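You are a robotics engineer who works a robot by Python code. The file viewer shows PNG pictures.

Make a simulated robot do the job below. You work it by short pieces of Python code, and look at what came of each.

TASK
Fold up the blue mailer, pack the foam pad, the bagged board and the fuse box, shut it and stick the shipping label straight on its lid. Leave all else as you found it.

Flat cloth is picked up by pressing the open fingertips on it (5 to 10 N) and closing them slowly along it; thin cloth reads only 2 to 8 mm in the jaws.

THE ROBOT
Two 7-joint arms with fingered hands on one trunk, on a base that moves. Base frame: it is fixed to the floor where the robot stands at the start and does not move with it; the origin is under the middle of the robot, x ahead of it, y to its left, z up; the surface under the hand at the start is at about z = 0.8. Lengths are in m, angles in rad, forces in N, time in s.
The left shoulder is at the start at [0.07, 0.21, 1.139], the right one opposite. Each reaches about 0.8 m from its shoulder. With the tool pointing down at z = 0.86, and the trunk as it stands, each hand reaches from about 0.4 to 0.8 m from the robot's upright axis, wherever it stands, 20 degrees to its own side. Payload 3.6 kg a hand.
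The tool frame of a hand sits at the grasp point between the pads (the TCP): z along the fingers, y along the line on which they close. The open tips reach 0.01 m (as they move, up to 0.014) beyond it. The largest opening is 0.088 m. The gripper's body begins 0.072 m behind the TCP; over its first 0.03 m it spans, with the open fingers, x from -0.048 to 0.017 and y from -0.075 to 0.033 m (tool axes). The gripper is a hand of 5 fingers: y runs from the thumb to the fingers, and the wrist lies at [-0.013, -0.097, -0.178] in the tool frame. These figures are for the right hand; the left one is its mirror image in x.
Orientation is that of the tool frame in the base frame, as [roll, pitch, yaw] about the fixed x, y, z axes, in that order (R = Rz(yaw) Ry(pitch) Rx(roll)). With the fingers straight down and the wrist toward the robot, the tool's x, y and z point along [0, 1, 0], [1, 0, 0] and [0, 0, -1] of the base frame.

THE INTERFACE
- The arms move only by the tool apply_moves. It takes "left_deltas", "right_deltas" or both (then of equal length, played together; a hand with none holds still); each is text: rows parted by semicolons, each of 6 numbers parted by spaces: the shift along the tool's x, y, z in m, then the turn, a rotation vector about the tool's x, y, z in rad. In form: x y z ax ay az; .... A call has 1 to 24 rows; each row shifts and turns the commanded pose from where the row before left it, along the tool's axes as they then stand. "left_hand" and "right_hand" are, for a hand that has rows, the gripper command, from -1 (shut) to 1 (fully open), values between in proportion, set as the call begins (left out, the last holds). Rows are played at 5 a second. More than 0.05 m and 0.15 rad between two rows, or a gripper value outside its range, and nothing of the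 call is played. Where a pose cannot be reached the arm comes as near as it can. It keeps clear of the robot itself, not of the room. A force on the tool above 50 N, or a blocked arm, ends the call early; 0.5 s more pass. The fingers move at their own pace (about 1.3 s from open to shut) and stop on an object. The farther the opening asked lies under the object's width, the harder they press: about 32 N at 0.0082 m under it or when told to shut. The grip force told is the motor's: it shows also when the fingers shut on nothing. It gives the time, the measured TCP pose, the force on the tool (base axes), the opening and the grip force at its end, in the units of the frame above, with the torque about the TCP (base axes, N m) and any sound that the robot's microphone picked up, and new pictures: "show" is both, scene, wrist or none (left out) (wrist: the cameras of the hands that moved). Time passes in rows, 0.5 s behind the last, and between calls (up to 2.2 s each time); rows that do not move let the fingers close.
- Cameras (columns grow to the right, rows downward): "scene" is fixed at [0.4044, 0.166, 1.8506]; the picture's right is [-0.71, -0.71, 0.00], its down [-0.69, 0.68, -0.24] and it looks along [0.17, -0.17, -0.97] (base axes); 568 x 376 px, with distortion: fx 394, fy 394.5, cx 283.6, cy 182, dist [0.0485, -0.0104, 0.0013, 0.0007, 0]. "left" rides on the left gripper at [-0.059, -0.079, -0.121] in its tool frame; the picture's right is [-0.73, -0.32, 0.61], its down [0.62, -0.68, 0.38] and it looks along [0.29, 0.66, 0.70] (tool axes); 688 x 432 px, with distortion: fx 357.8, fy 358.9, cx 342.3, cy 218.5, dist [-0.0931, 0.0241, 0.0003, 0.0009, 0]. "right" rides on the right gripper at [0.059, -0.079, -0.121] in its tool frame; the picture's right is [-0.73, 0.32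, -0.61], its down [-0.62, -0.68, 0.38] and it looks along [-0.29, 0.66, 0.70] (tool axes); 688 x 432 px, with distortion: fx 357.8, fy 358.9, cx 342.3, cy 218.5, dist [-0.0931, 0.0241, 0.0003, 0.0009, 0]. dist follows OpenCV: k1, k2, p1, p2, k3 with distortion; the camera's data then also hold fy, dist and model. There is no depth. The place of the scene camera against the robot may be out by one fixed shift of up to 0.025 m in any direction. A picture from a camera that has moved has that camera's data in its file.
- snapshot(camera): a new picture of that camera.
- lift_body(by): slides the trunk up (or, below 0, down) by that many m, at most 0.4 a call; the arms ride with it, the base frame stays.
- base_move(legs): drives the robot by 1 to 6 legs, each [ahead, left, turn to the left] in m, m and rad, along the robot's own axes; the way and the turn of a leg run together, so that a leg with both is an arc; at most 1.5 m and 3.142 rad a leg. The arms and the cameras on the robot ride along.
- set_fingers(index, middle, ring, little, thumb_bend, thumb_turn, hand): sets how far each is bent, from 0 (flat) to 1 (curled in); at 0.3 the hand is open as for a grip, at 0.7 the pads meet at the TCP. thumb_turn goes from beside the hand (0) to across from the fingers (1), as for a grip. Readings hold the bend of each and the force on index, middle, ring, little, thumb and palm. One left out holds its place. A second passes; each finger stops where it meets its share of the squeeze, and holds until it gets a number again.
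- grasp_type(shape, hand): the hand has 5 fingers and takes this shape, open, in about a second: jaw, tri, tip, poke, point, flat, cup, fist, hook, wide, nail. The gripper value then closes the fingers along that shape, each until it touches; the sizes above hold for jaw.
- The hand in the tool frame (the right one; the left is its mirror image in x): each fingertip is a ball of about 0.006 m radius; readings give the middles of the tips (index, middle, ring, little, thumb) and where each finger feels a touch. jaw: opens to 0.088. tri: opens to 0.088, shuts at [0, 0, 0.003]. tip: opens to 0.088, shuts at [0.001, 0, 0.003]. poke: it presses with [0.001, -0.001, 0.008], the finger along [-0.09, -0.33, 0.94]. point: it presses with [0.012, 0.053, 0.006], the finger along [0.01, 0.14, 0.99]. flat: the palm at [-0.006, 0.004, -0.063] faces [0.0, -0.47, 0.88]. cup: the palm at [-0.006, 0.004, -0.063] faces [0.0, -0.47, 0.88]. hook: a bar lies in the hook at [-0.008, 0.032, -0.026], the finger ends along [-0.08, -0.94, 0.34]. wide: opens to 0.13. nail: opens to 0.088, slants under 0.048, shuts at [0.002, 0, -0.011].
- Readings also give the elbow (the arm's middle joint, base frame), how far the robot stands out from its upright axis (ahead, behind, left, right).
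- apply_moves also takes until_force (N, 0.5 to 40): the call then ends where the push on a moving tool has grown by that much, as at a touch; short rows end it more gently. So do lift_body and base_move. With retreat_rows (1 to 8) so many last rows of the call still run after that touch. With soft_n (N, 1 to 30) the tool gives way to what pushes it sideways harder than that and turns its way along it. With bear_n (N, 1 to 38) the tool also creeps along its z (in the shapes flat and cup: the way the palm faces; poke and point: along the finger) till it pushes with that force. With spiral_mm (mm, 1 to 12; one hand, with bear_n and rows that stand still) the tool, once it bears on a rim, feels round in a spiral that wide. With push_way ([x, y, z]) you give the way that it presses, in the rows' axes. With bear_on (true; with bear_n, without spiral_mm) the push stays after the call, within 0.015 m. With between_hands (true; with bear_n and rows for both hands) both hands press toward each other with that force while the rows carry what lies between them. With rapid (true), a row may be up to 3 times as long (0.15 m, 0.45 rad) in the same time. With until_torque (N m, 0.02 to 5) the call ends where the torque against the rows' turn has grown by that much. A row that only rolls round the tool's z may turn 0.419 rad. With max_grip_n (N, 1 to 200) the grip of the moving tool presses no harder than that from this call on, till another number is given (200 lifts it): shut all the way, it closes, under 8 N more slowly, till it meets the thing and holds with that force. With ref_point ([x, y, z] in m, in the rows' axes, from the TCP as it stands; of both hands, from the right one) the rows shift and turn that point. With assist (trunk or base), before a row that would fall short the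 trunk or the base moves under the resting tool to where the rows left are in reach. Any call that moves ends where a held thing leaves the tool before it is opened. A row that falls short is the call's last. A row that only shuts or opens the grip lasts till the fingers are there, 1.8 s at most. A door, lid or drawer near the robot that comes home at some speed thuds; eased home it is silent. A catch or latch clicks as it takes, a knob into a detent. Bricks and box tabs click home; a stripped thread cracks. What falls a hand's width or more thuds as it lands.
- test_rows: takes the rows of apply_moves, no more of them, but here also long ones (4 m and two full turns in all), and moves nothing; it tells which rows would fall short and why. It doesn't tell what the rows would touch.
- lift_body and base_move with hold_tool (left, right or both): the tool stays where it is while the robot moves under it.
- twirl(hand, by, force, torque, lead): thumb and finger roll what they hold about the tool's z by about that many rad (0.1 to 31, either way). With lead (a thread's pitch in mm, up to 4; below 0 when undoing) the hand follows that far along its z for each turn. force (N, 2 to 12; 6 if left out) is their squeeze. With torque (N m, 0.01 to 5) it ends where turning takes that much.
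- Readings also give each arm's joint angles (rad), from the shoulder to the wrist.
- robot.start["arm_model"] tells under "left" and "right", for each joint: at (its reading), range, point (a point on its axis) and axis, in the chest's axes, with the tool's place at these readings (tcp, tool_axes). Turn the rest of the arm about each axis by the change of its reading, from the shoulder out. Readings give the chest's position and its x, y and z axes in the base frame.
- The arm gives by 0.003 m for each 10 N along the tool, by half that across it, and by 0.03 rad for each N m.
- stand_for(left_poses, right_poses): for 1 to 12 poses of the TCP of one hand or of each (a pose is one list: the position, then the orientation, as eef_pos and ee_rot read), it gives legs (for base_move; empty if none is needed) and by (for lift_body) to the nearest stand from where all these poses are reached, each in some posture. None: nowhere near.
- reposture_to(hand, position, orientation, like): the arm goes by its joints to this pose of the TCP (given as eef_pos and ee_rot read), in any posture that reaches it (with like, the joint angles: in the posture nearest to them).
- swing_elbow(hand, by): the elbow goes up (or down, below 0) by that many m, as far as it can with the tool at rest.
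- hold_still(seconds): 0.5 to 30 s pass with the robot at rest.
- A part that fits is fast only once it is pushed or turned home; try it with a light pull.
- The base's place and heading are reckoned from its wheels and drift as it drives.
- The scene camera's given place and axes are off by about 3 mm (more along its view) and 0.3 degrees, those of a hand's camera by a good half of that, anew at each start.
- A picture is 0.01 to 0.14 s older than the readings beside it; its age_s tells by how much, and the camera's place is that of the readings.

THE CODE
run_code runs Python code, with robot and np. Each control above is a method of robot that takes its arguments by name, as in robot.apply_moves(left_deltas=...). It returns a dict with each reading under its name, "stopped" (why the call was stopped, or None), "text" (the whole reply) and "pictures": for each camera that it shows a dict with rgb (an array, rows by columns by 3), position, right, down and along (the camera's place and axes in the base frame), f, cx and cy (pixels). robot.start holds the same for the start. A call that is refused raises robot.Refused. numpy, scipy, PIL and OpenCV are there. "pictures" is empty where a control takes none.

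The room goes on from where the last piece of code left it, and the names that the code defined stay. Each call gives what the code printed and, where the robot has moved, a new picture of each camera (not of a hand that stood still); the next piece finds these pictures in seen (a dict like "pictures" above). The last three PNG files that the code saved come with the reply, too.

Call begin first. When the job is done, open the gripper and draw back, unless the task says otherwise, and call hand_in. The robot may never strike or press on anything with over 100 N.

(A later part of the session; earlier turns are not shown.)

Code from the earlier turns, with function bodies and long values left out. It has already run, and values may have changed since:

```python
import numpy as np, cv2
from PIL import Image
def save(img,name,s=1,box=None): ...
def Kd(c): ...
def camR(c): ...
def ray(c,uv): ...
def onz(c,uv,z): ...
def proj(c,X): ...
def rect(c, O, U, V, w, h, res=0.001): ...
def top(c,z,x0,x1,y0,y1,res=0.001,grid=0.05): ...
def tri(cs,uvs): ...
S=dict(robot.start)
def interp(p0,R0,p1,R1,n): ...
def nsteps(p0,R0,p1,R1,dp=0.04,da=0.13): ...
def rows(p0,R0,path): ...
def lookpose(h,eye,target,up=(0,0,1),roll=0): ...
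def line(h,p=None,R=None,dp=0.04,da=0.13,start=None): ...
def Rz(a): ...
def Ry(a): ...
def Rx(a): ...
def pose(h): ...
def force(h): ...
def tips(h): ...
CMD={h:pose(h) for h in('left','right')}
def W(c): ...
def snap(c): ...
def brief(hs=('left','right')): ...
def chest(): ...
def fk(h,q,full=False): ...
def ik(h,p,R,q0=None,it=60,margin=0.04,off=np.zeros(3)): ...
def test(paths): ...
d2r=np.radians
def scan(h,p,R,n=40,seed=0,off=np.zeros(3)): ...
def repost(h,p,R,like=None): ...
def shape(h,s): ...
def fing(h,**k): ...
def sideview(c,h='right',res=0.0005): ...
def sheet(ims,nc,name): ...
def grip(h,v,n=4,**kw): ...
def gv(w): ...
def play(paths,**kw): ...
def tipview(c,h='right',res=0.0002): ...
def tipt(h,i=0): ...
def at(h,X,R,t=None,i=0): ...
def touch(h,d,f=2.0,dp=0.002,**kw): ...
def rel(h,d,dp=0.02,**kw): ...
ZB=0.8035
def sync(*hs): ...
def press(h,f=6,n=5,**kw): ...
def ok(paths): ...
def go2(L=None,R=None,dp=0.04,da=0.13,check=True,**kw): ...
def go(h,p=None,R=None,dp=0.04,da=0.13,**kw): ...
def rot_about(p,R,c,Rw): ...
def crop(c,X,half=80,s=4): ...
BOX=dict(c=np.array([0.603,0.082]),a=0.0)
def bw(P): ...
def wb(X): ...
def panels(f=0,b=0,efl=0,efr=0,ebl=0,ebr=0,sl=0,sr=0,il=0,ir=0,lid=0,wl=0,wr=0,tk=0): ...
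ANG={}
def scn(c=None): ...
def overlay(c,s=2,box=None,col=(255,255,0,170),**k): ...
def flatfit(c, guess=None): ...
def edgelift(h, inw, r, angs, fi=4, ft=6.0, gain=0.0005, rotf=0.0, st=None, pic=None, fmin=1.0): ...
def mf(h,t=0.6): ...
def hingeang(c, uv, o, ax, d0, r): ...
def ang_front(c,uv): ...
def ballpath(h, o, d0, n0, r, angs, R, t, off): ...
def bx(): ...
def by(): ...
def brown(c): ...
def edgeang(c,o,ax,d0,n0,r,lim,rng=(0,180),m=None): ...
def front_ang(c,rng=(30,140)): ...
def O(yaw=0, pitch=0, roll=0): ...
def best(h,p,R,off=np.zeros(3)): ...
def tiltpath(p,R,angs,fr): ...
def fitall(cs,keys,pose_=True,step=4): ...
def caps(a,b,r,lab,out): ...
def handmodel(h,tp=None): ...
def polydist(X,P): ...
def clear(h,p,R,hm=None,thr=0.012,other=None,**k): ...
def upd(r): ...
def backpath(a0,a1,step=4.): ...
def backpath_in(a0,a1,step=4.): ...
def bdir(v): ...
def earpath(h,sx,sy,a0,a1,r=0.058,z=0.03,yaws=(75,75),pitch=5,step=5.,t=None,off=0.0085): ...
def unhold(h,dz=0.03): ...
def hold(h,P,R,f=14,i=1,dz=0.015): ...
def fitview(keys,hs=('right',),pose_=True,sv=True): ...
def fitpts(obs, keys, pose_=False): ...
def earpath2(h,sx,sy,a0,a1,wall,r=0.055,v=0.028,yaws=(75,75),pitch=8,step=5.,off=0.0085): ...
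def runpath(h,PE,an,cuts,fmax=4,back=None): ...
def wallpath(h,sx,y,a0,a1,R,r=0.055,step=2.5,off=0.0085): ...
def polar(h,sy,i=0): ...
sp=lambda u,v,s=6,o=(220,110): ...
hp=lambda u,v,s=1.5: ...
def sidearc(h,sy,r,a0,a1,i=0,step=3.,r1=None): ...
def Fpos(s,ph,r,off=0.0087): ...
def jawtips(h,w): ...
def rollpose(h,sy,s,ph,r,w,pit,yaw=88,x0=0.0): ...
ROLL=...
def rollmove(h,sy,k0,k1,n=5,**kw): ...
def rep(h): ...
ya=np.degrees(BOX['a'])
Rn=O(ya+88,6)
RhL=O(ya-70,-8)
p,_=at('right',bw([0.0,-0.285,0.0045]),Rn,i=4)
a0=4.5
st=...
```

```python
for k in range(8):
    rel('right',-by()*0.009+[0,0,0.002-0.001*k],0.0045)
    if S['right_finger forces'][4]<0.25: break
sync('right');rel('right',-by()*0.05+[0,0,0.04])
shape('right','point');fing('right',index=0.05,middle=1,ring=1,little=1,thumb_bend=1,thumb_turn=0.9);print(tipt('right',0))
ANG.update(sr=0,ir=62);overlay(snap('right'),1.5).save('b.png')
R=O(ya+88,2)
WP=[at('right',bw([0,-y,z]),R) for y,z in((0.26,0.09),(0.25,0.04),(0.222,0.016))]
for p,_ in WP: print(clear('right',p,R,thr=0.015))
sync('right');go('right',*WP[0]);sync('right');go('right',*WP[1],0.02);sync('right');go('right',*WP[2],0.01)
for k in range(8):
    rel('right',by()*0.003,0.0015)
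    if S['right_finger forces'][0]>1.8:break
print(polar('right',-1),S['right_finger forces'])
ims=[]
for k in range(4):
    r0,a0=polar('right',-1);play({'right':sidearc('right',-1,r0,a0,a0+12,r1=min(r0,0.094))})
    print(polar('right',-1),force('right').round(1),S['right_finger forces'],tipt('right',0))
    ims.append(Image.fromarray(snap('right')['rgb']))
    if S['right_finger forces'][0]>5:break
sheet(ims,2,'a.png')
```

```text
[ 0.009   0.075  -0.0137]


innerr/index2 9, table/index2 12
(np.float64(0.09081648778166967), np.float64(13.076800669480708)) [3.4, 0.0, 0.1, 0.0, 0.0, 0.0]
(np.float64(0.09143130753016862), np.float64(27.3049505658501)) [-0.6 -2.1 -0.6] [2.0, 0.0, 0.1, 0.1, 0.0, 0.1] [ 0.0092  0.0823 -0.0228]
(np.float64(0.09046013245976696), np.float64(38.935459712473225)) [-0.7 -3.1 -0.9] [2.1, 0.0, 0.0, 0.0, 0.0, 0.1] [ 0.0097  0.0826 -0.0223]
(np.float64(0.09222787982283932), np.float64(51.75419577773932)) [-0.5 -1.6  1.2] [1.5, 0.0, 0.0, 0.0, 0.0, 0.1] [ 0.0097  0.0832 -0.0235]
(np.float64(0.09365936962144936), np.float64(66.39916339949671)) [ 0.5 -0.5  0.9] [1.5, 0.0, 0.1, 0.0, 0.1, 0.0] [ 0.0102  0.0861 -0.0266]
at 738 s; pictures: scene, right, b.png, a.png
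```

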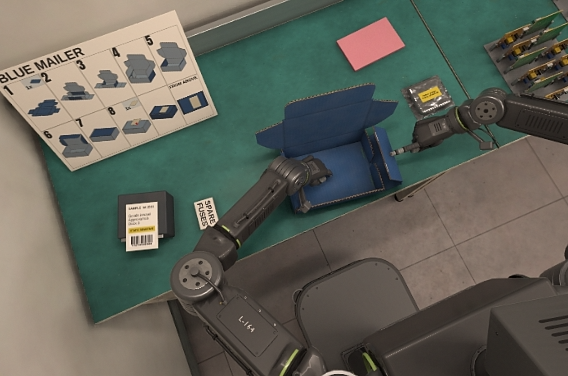

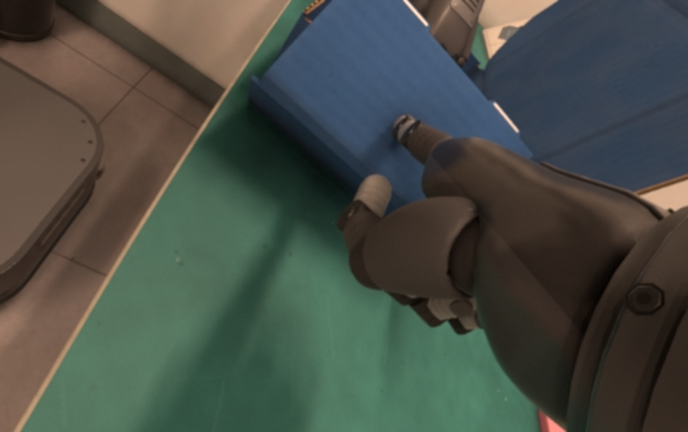

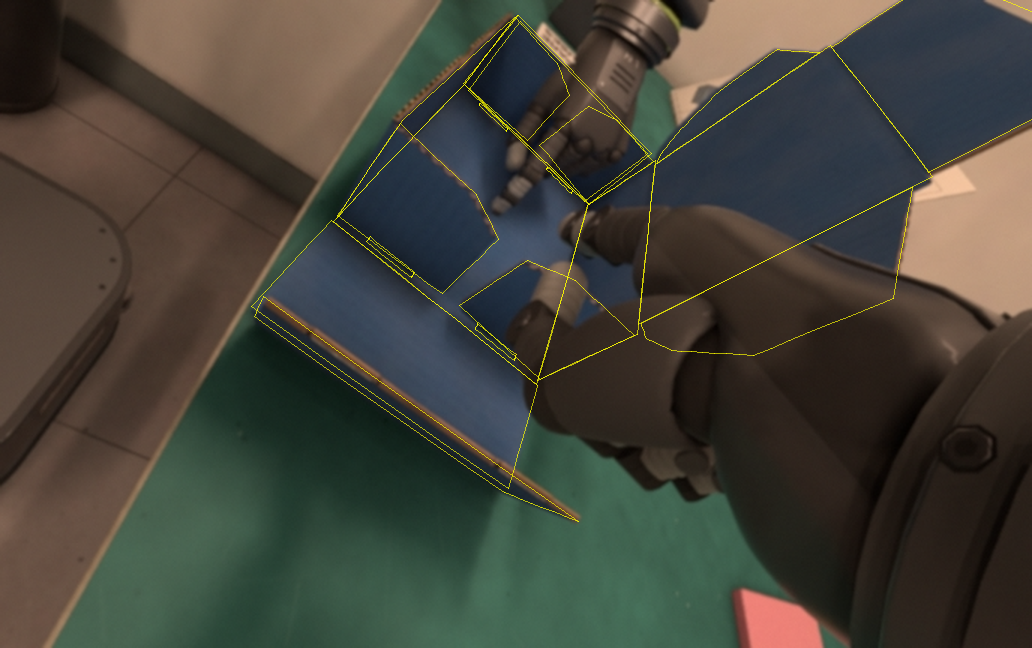

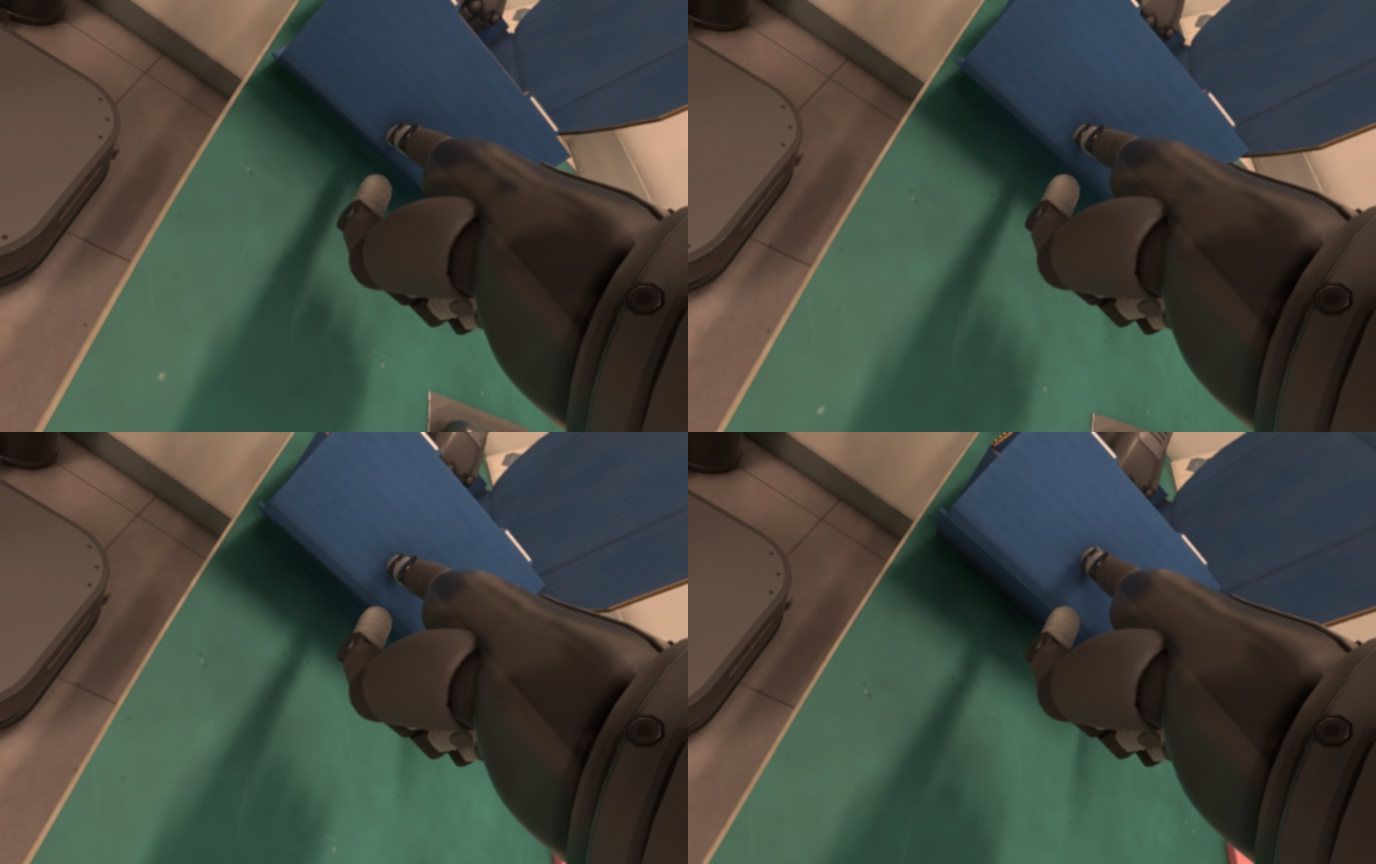

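```python
for k in range(3):
    r0,a0=polar('right',-1);play({'right':sidearc('right',-1,r0,a0,min(a0+14,108),r1=0.094)})
    print(polar('right',-1),force('right').round(1),S['right_finger forces'],tipt('right',0))
    if S['right_finger forces'][0]>5:break
Image.fromarray(snap('right')['rgb']).save('a.png')
r0,a0=polar('right',-1);play({'right':sidearc('right',-1,r0,a0,a0-40,r1=r0+0.025)});print(S['right_finger forces'])
sync('right');rel('right',-by()*0.05+[0,0,0.02]);shape('right','jaw');grip('right',gv(0.062));sync('right')
ANG.update(sr=60,ir=58);cs=fitview(['b'],('right','left'),sv=True)
PR=[rollpose('right',-1,*k) for k in ROLL]
for k,(p,R) in zip(ROLL,PR): print(k[:2],clear('right',p,R,hm=handmodel('right',jawtips('right',k[3])),sr=max(k[0],60),ir=max(k[1],58)))
print(test({'right':[(PR[0][0]+[0,0,0.02],PR[0][1])]+PR}))
```

```text
(np.float64(0.1072723829576016), np.float64(86.18704171471444)) [-0.3 -0.1 -0.1] [0.8, 0.0, 0.0, 0.0, 0.0, 0.1] [ 0.0123  0.0929 -0.0411]
(np.float64(0.10594861173427043), np.float64(99.46850112921975)) [ 0.1 -1.9 -0.1] [0.8, 0.1, 0.0, 0.0, 0.1, 0.1] [ 0.0117  0.0951 -0.0526]
(np.float64(0.09241441806762171), np.float64(107.69728278993966)) [-1.3 -2.8  7.9] [1.2, 0.0, 0.0, 0.0, 6.4, 0.0] [ 0.0119  0.0945 -0.048 ]
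>> stopped in row 6 (right hand): the held thing left the tool; the commanded pose is now the measured one
[1.5, 0.0, 0.1, 0.0, 0.1, 0.0]
(array([0.524 , 0.0708]), np.float64(-9.51), {'b': 84.4})
(56, 50) 
(70, 62) innerr/index2 1
(82, 70) innerr/index2 1
(90, 80) innerr/index2 1, sider/thumb2 4, frontearr/thumb2 8
(90, 100) innerr/middle2 1, sider/thumb2 2, frontearr/thumb2 7
(90, 120) innerr/middle2 1, sider/thumb2 2, frontearr/thumb2 7
(90, 140) innerr/index2 1, sider/thumb2 2, frontearr/thumb2 6
(90, 160) innerr/index2 1, sider/thumb2 2, frontearr/thumb2 6
every row is in reach
at 749 s; pictures: scene, right, left, a.png, b.png
```

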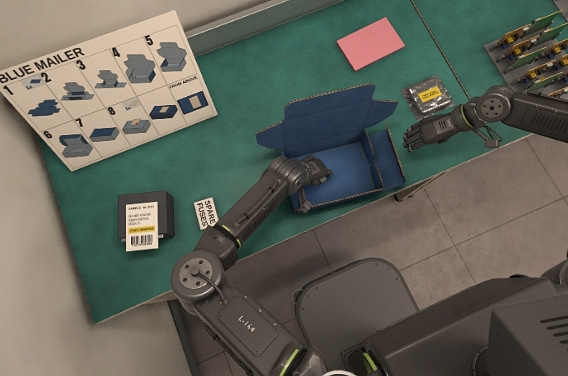

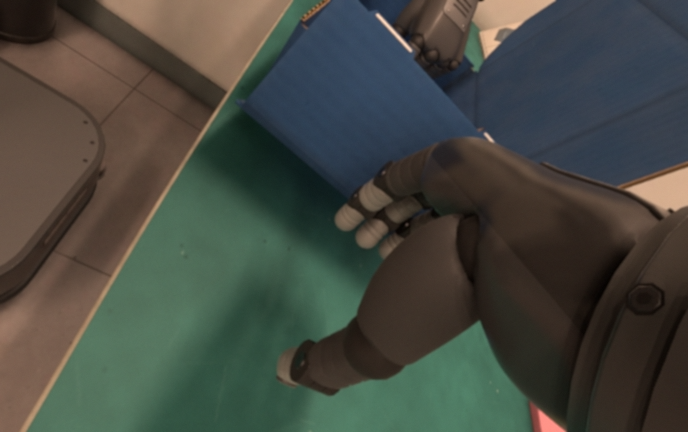

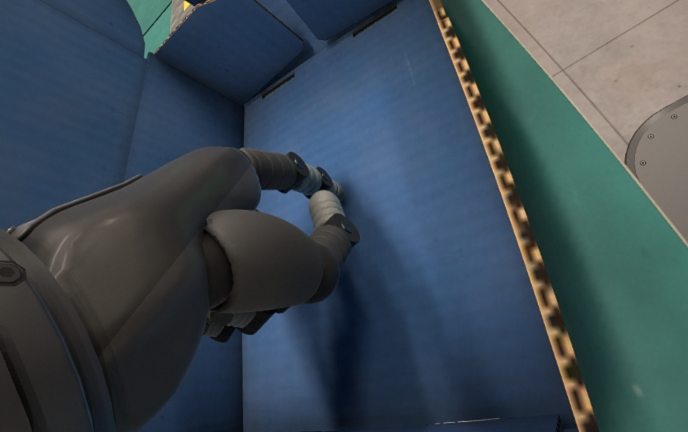

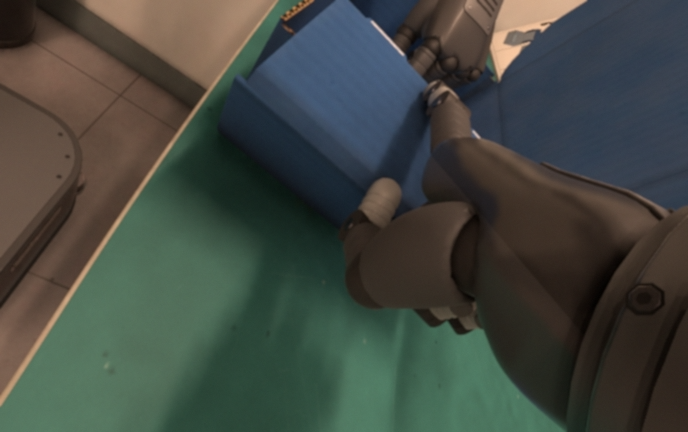

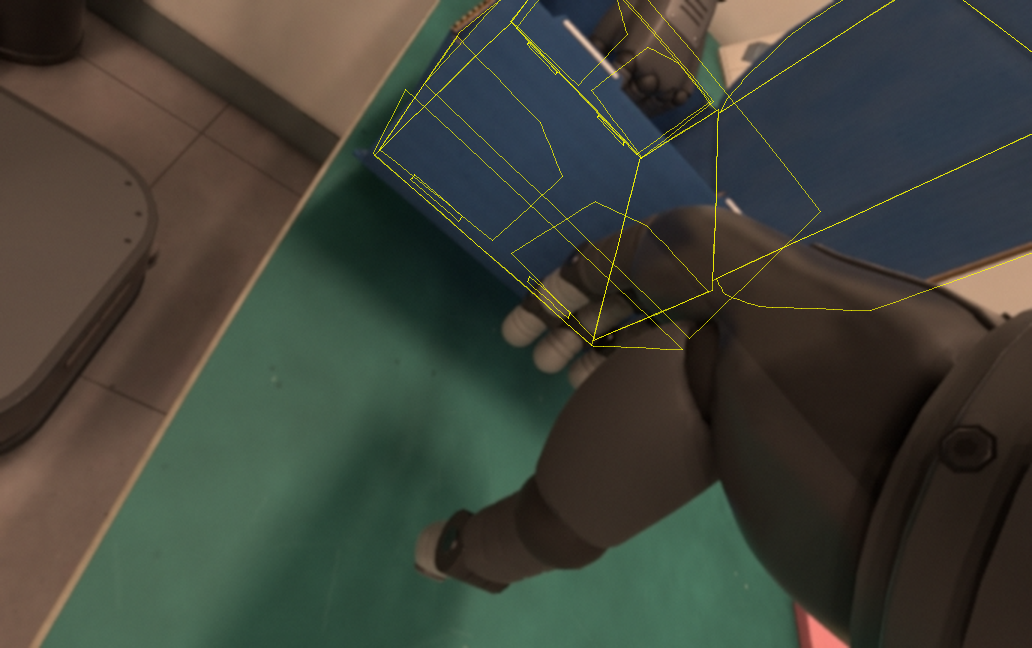

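```python
ANG.update(sr=38,ir=80)
overlay(cs[0],6,(300,100,440,220)).save('a.png');overlay(cs[1],2,(150,0,560,260)).save('b.png');overlay(cs[2],3,(120,0,460,150)).save('c.png')
```

```text
at 749 s; pictures: a.png, b.png, c.png
```

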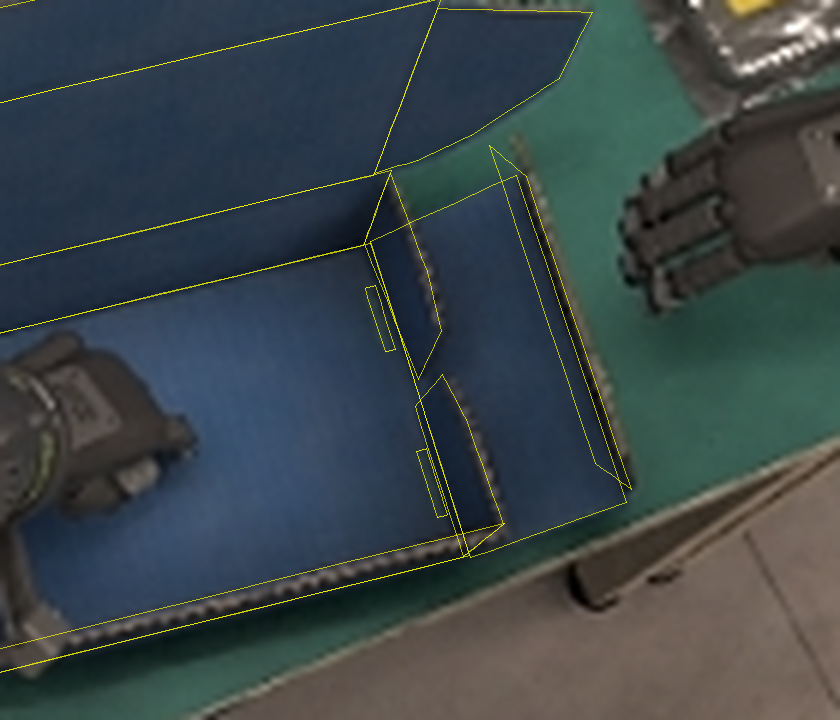

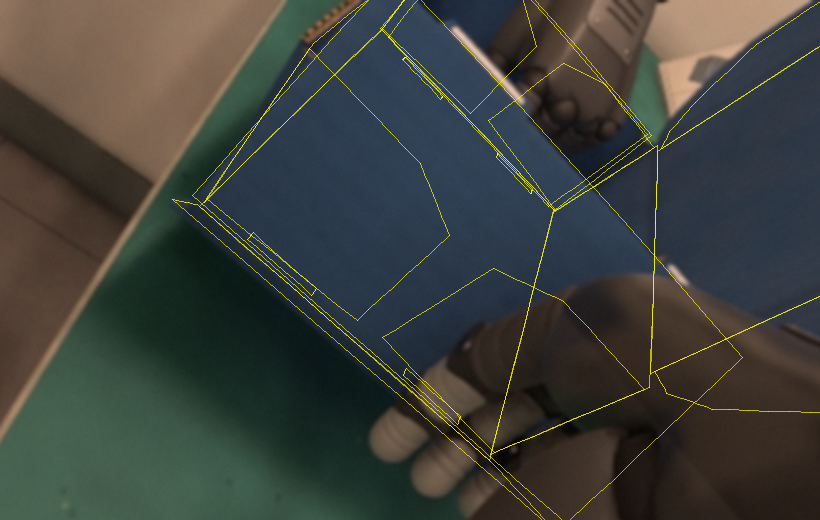

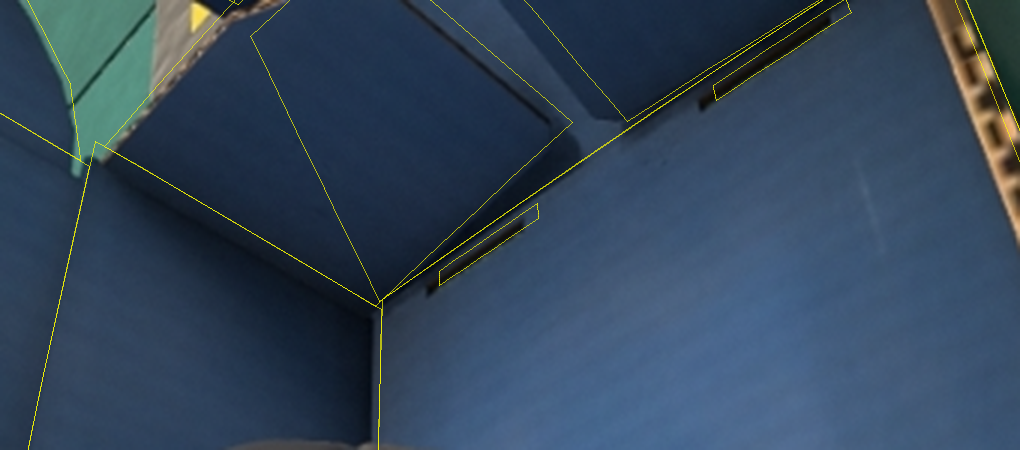

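```python
ANG.update(sr=39,ir=72)
ROLL2=[(36,62,0.028,0.062,38),(42,72,0.029,0.062,38),(56,72,0.031,0.062,38),(70,73,0.035,0.062,38),(82,76,0.040,0.062,38),(90,82,0.044,0.062,38)]
PR=[rollpose('right',-1,*k) for k in ROLL2]
for k,(p,R) in zip(ROLL2,PR): print(k[:2],clear('right',p,R,sr=max(k[0],39),ir=max(k[1],72)))
sync('right');go('right',PR[0][0]-by()*0.02+[0,0,0.01],PR[0][1]);sync('right');go('right',*PR[0],0.01)
ims=[]
for k0,k1 in zip(ROLL2[:-1],ROLL2[1:]):
    rollmove('right',-1,k0,k1);ims.append(Image.fromarray(snap('right')['rgb']))
    if max(S['right_finger forces'])>5:break
sheet(ims[-4:],2,'a.png')
```

```text
(36, 62) innerr/index2 9
(42, 72) innerr/index2 1
(56, 72) innerr/index2 1
(70, 73) innerr/middle2 2
(82, 76) innerr/middle2 2
(90, 82) innerr/middle2 2, sider/thumb2 3, frontearr/thumb2 8
(42, 72) F [-1.4 -0.1  0.9] w 0.0623 [0.7, 0.1, 0.2, 0.0, 0.1, 0.0] mid [-0.     -0.1682  0.0877] th [-0.0111 -0.2269  0.0412]
(56, 72) F [-0.6 -0.7  1.1] w 0.0645 [0.7, 0.0, 0.1, 0.0, 0.0, 0.0] mid [-0.0007 -0.1442  0.0985] th [-0.0118 -0.2028  0.052 ]
(70, 73) F [ 0.6 -1.3  0.5] w 0.0628 [0.1, 0.7, 0.0, 0.1, 0.1, 0.0] mid [-0.002  -0.1168  0.1049] th [-0.013  -0.1753  0.0583]
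(82, 76) F [-0.2 -1.6  1.1] w 0.0636 [0.0, 0.8, 0.0, 0.0, 0.5, 0.0] mid [-0.0025 -0.088   0.1027] th [-0.013  -0.1469  0.0568]
(90, 82) F [-1.4 -2.1  0.5] w 0.0612 [0.2, 0.2, 0.1, 0.1, 2.0, 0.1] mid [-0.0005 -0.0697  0.0943] th [-0.0123 -0.1281  0.0491]
at 760 s; pictures: scene, right, left, a.png
```

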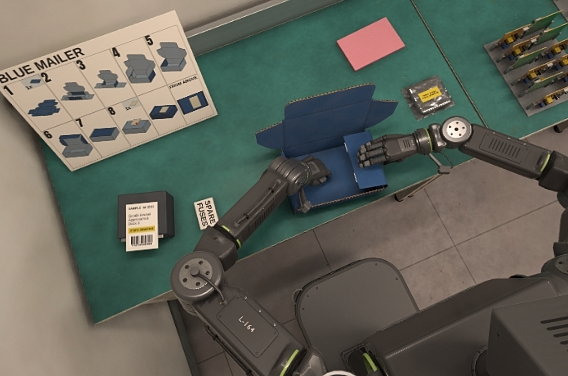

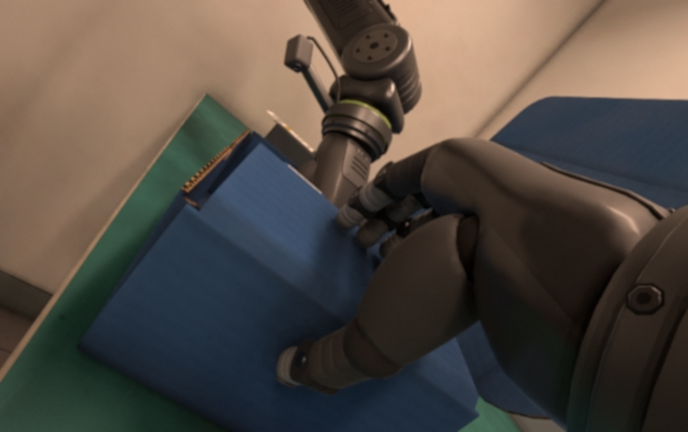

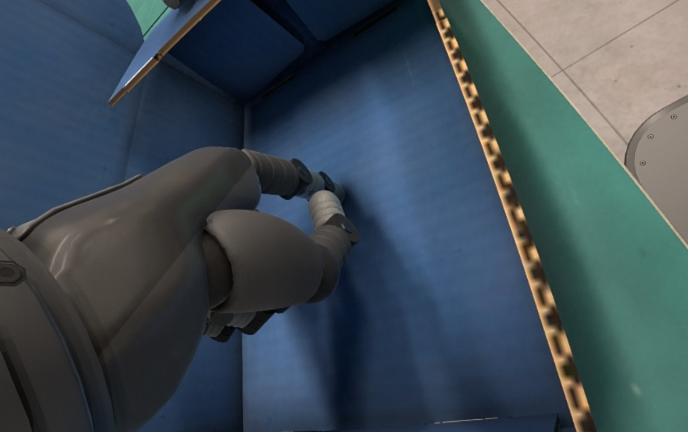

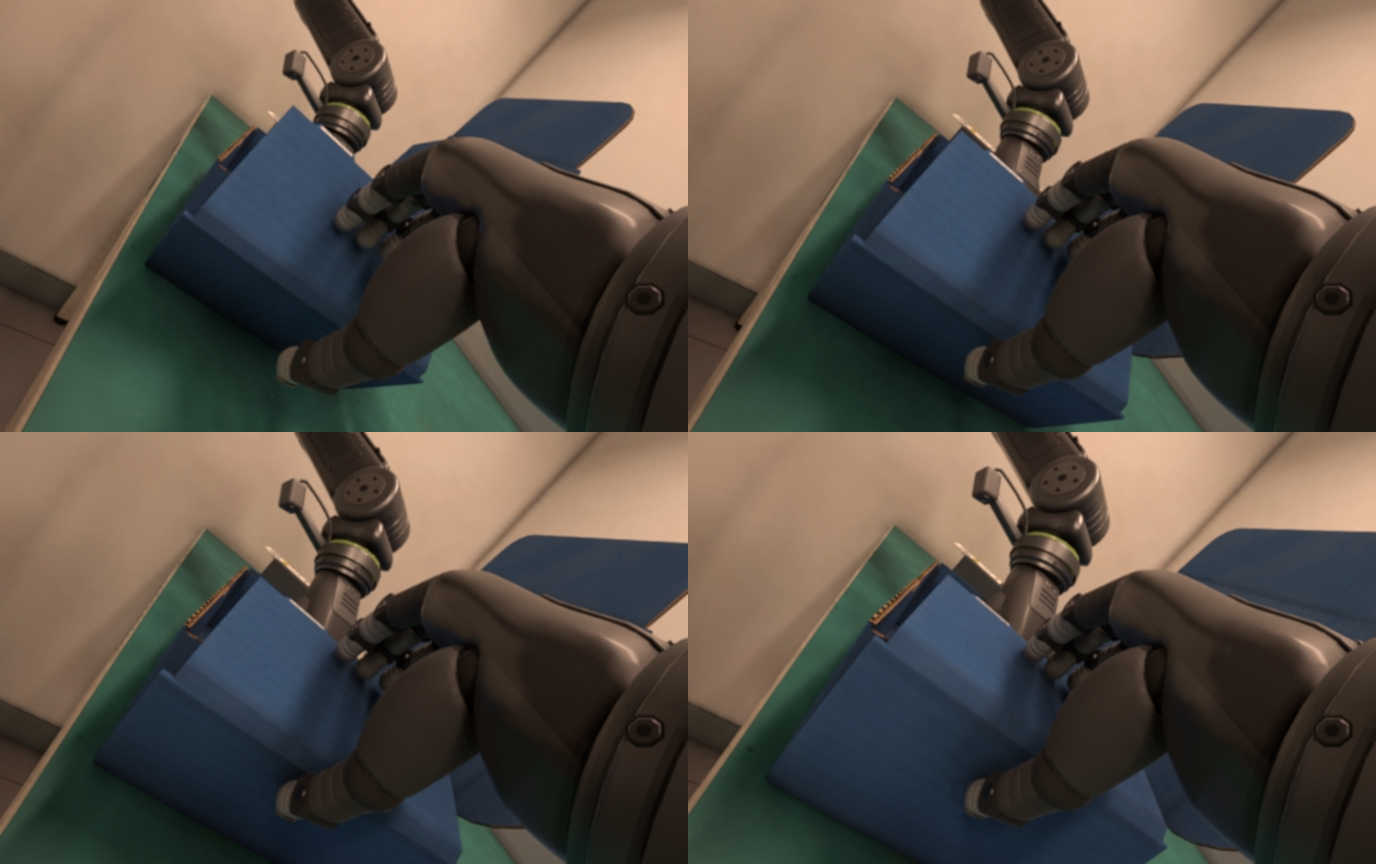

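```python
ROLL3=[ROLL2[-1],(91,100,0.044,0.054,26),(91,120,0.044,0.047,13),(91,140,0.043,0.038,2)]
ims=[]
for k0,k1 in zip(ROLL3[:-1],ROLL3[1:]):
    rollmove('right',-1,k0,k1)
    ims+=[Image.fromarray(snap('left')['rgb']),Image.fromarray(snap('right')['rgb'])]
    if max(S['right_finger forces'])>8: break
sheet([im.resize((516,324)) for im in ims],2,'a.png')
```

```text
(91, 100) F [-0.2 -1.2  0.5] w 0.0446 [0.5, 0.4, 0.6, 0.0, 2.5, 0.1] mid [-0.0001 -0.069   0.0772] th [-0.0111 -0.1209  0.0529]
(91, 120) F [-0.8  0.4  2.8] w 0.0481 [0.7, 0.1, 1.1, 0.1, 0.0, 0.1] mid [-0.001  -0.0666  0.0626] th [-0.0127 -0.127   0.0495]
(91, 140) F [ 0.2 -0.3  2.8] w 0.0345 [0.7, 1.2, 0.0, 0.0, 1.8, 0.1] mid [ 0.0003 -0.0758  0.0479] th [-0.0105 -0.1222  0.0474]
at 765 s; pictures: scene, right, left, a.png
```

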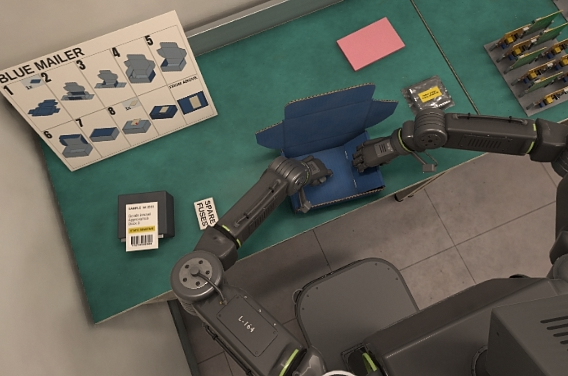

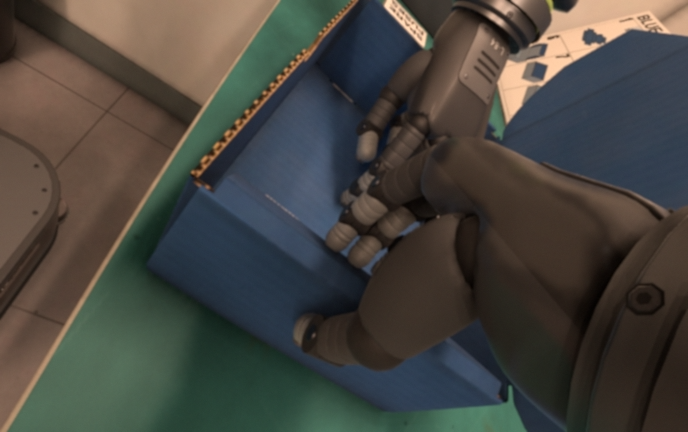

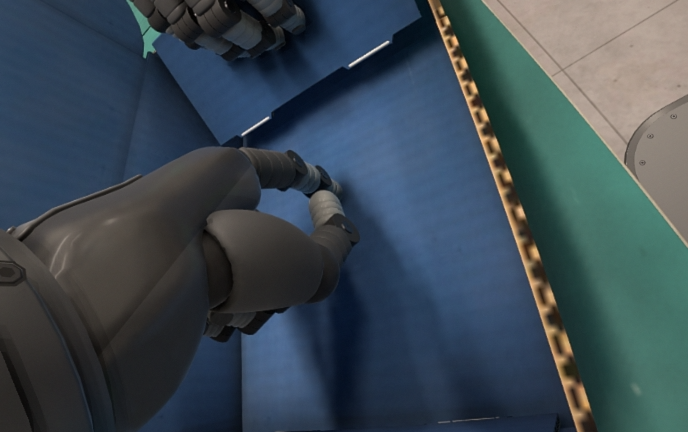

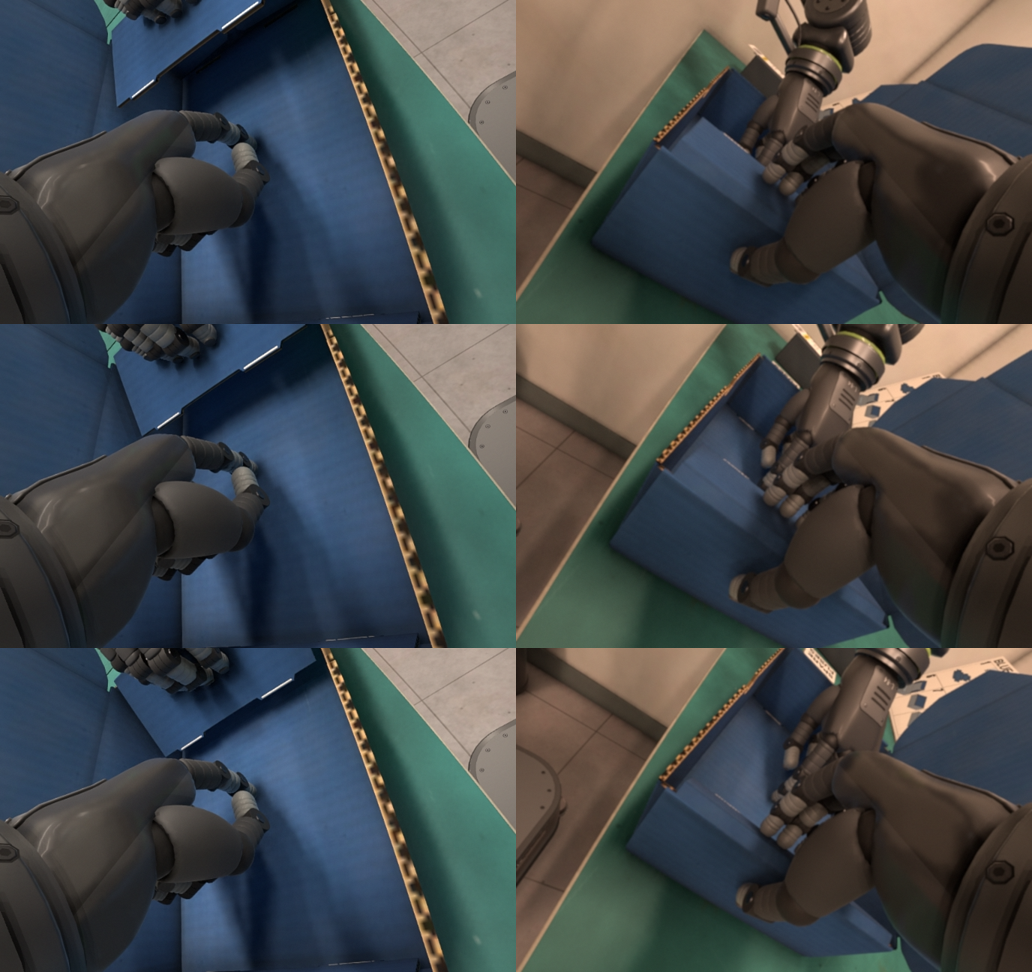

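```python
p,R=rollpose('right',-1,90,160,0.041,0.027,0);p=p+by()*0.001
r=play({'right':interp(*CMD['right'],p,R,5)},right_hand=gv(0.028));rep('right')
q=wb(CMD['right'][0])
r=play({'right':interp(*CMD['right'],bw([q[0],-0.1105,0.036]),R,5)},right_hand=gv(0.016));rep('right')
r=play({'right':interp(*CMD['right'],bw([q[0]+0.026,-0.1115,0.029]),R,6)});rep('right')
grip('right',-1,max_grip_n=6);rep('right')
ANG.update(sr=90,ir=180)
save(snap('left')['rgb'],'a.png',3,(120,0,460,150))
for yaw,pit in((50,-3),(58,-3),(65,-3)):
    Rq=O(ya-yaw,pit);p,_=at('left',bw([-0.045,-0.109,0.086]),Rq);print(yaw,pit,clear('left',p,Rq,thr=0.02),best('left',p,Rq))
```

```text
F [-0.5 -0.5  1.8] w 0.0253 [0.5, 0.9, 0.0, 0.0, 1.2, 0.0] mid [-0.0013 -0.0868  0.0402] th [-0.0101 -0.1229  0.0416]
F [-0.1 -0.7  0.3] w 0.017 [0.0, 0.0, 0.0, 0.0, 0.7, 0.0] mid [-0.0025 -0.0985  0.0322] th [-0.0116 -0.1215  0.0344]
>> stopped in row 1 (right hand): the held thing left the tool; the commanded pose is now the measured one
F [ 0.1 -0.5  0.1] w 0.0173 [0.0, 0.0, 0.0, 0.0, 0.0, 0.0] mid [-0.0034 -0.0951  0.0325] th [-0.0127 -0.1228  0.033 ]
F [-0.5  1.2  0.4] w 0.0059 [2.3, 1.5, 2.3, 1.3, 5.6, 0.1] mid [-0.0037 -0.0998  0.0318] th [-0.0134 -0.1189  0.0341]
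50 -3 innerr/index2 4, sider/index2 6, OTHER palm/index1 6, frontearr/index2 7 m 0.48 [ 1.54  0.38 -1.91  2.03  0.91 -0.83  0.89]
58 -3 innerr/index2 4, OTHER palm/index0 6, sider/index2 6, frontearr/index2 7 m 0.53 [ 1.55  0.4  -1.92  1.98  1.05 -0.74  0.64]
65 -3 innerr/index2 4, OTHER palm/index0 5, sider/index2 6, frontearr/index2 7 m 0.59 [ 1.56  0.4  -1.92  1.92  1.21 -0.68  0.39]
at 771 s; pictures: scene, right, a.png
```

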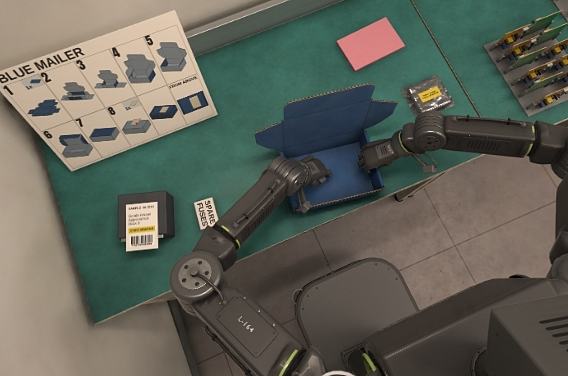

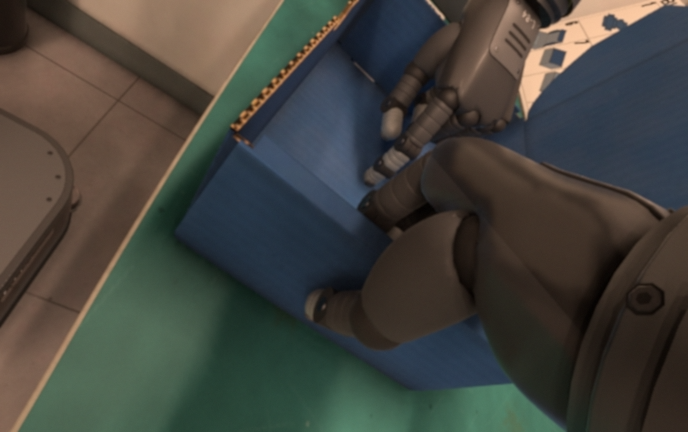

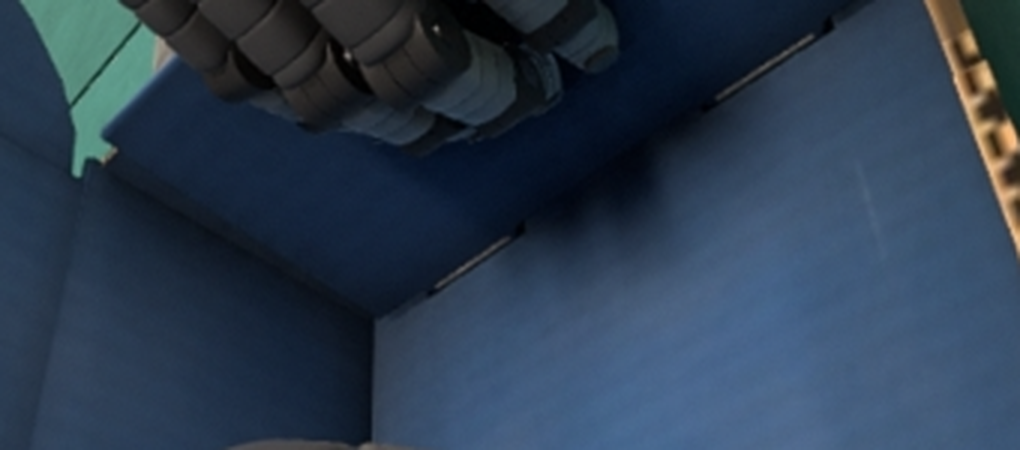

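```python
import inspect
print(BOX, ANG)
print(S.keys())
rep('left'); rep('right')
```

```text
{'c': array([0.524 , 0.0708]), 'a': np.float64(-0.16601090506114216)} {'f': 88.5, 'b': 84.41351688085317, 'lid': 1, 'wr': 4.767788747660105, 'ebr': 88, 'efr': 91, 'efl': 90, 'ebl': 90, 'sl': 90, 'il': 180, 'ir': 180, 'sr': 90}
dict_keys(['stopped', 'text', 'time_s', 'left_eef_pos', 'left_ee_rot', 'left_wrist_force', 'left_wrist_torque', 'left_grip_width', 'left_gripper_force', 'left_shape', 'left_bend', 'left_finger forces', 'left_fingertips', 'left_joint angles', 'left_elbow', 'right_eef_pos', 'right_ee_rot', 'right_wrist_force', 'right_wrist_torque', 'right_grip_width', 'right_gripper_force', 'right_shape', 'right_bend', 'right_finger forces', 'right_fingertips', 'right_joint angles', 'right_elbow', 'trunk travel left (down, up)', 'robot x, y, heading', 'stands out', 'chest position', 'chest axes', 'pictures', 'arm_model', "left joints allow a turn about the tool's z of", "right joints allow a turn about the tool's z of", 'left_mean force', 'right_mean force', 'right_touch', 'stopped in row 19 (right hand)', 'stopped in row 10 (right hand)', 'left hand out of reach, approached as far as the arm can', 'left_still pressing with', 'stopped in row 9 (left hand)', 'left_touch', 'stopped in row 15 (right hand)', 'stopped in row 6 (left hand)', 'stopped in row 11 (right hand)', 'stopped in row 16 (right hand)', 'stopped in row 10 (left hand)', 'stopped in row 11 (left hand)', 'stopped in row 12 (right hand)', 'right_still pressing with', 'stopped in row 15 (left hand)', 'stopped in row 12 (left hand)', 'stopped in row 14 (left hand)', 'stopped in row 16 (left hand)', 'heard', 'stopped in row 14 (right hand)', 'stopped in row 13 (right hand)', 'stopped in row 6 (right hand)', 'stopped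 in row 1 (right hand)'])
F [ 0.6  2.7 13. ] w 0.0809 [12.8, 0.1, 0.0, 0.0, 0.0, 0.1] mid [0.0025 0.0577 0.0581] th [-0.0086  0.0224  0.0301]
F [-0.5  1.2  0.4] w 0.0059 [2.3, 1.5, 2.3, 1.3, 5.6, 0.1] mid [-0.0037 -0.0998  0.0318] th [-0.0134 -0.1189  0.0341]
at 771 s; pictures: none, as the robot has not moved
```

```python
import dis
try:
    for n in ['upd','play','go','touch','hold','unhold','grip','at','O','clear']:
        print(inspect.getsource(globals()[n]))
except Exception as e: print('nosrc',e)
for h in ['left','right']:
    p,R=pose(h); print(h,p.round(4),wb(p).round(4),R.round(3)); print(np.array([wb(t) for t in tips(h)]).round(4))
cl=snap('left');cr=snap('right');cs=scn()
save(cl,'a.png' ,2) if False else None
import PIL.Image as I
print(type(cl), cl.keys())
save(cl['rgb'],'a.png',2);save(cr['rgb'],'b.png',2);save(cs['rgb'],'c.png',2)
```

```text
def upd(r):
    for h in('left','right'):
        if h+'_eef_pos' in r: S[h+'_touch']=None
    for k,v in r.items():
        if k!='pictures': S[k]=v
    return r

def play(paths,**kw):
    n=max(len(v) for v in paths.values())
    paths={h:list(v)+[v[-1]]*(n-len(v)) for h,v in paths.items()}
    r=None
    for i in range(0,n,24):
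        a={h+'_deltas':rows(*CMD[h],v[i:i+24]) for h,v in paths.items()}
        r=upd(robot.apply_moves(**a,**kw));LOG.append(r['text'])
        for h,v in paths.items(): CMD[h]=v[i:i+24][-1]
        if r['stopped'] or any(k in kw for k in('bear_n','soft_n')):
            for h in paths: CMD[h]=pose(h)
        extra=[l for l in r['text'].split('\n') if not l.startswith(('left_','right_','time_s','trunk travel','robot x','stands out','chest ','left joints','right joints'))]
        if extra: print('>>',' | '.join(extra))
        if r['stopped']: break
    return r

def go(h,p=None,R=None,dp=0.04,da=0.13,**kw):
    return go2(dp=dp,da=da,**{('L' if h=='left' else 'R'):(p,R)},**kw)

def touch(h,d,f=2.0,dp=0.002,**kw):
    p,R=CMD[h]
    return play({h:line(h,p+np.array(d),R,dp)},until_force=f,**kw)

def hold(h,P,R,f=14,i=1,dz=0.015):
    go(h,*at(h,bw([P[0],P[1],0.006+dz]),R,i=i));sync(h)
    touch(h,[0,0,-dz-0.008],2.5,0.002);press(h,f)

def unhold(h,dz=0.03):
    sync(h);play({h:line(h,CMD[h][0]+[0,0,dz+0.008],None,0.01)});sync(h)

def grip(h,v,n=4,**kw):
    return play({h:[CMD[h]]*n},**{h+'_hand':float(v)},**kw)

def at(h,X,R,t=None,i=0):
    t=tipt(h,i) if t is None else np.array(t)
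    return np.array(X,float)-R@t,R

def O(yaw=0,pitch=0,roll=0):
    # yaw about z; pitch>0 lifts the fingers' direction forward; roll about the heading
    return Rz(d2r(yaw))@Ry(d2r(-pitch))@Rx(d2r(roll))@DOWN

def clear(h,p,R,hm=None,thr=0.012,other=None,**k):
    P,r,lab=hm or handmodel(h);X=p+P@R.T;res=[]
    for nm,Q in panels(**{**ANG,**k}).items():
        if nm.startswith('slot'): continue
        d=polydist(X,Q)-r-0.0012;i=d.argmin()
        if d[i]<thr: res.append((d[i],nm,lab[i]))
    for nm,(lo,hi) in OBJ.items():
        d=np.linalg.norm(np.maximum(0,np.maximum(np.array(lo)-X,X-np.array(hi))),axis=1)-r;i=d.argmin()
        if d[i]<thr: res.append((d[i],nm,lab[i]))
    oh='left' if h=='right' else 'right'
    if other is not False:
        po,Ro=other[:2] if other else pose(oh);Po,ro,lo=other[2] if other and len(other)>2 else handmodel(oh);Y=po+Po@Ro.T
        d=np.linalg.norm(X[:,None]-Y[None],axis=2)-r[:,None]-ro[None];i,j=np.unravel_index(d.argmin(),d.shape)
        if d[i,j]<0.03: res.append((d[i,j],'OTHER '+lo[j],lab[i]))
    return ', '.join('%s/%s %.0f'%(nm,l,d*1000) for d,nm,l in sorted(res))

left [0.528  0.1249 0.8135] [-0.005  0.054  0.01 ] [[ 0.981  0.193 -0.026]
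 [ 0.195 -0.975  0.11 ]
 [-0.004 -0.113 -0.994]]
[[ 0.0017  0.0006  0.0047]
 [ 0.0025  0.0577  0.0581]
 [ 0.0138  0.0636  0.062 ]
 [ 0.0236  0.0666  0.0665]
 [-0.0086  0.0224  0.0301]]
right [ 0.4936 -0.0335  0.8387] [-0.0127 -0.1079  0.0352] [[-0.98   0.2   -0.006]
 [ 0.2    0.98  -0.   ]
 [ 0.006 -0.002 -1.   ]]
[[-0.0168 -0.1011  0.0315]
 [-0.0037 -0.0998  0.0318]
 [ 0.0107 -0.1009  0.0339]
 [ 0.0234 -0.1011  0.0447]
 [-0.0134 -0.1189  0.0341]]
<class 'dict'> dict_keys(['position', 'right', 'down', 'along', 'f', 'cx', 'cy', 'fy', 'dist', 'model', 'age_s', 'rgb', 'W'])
at 771 s; pictures: a.png, b.png, c.png
```

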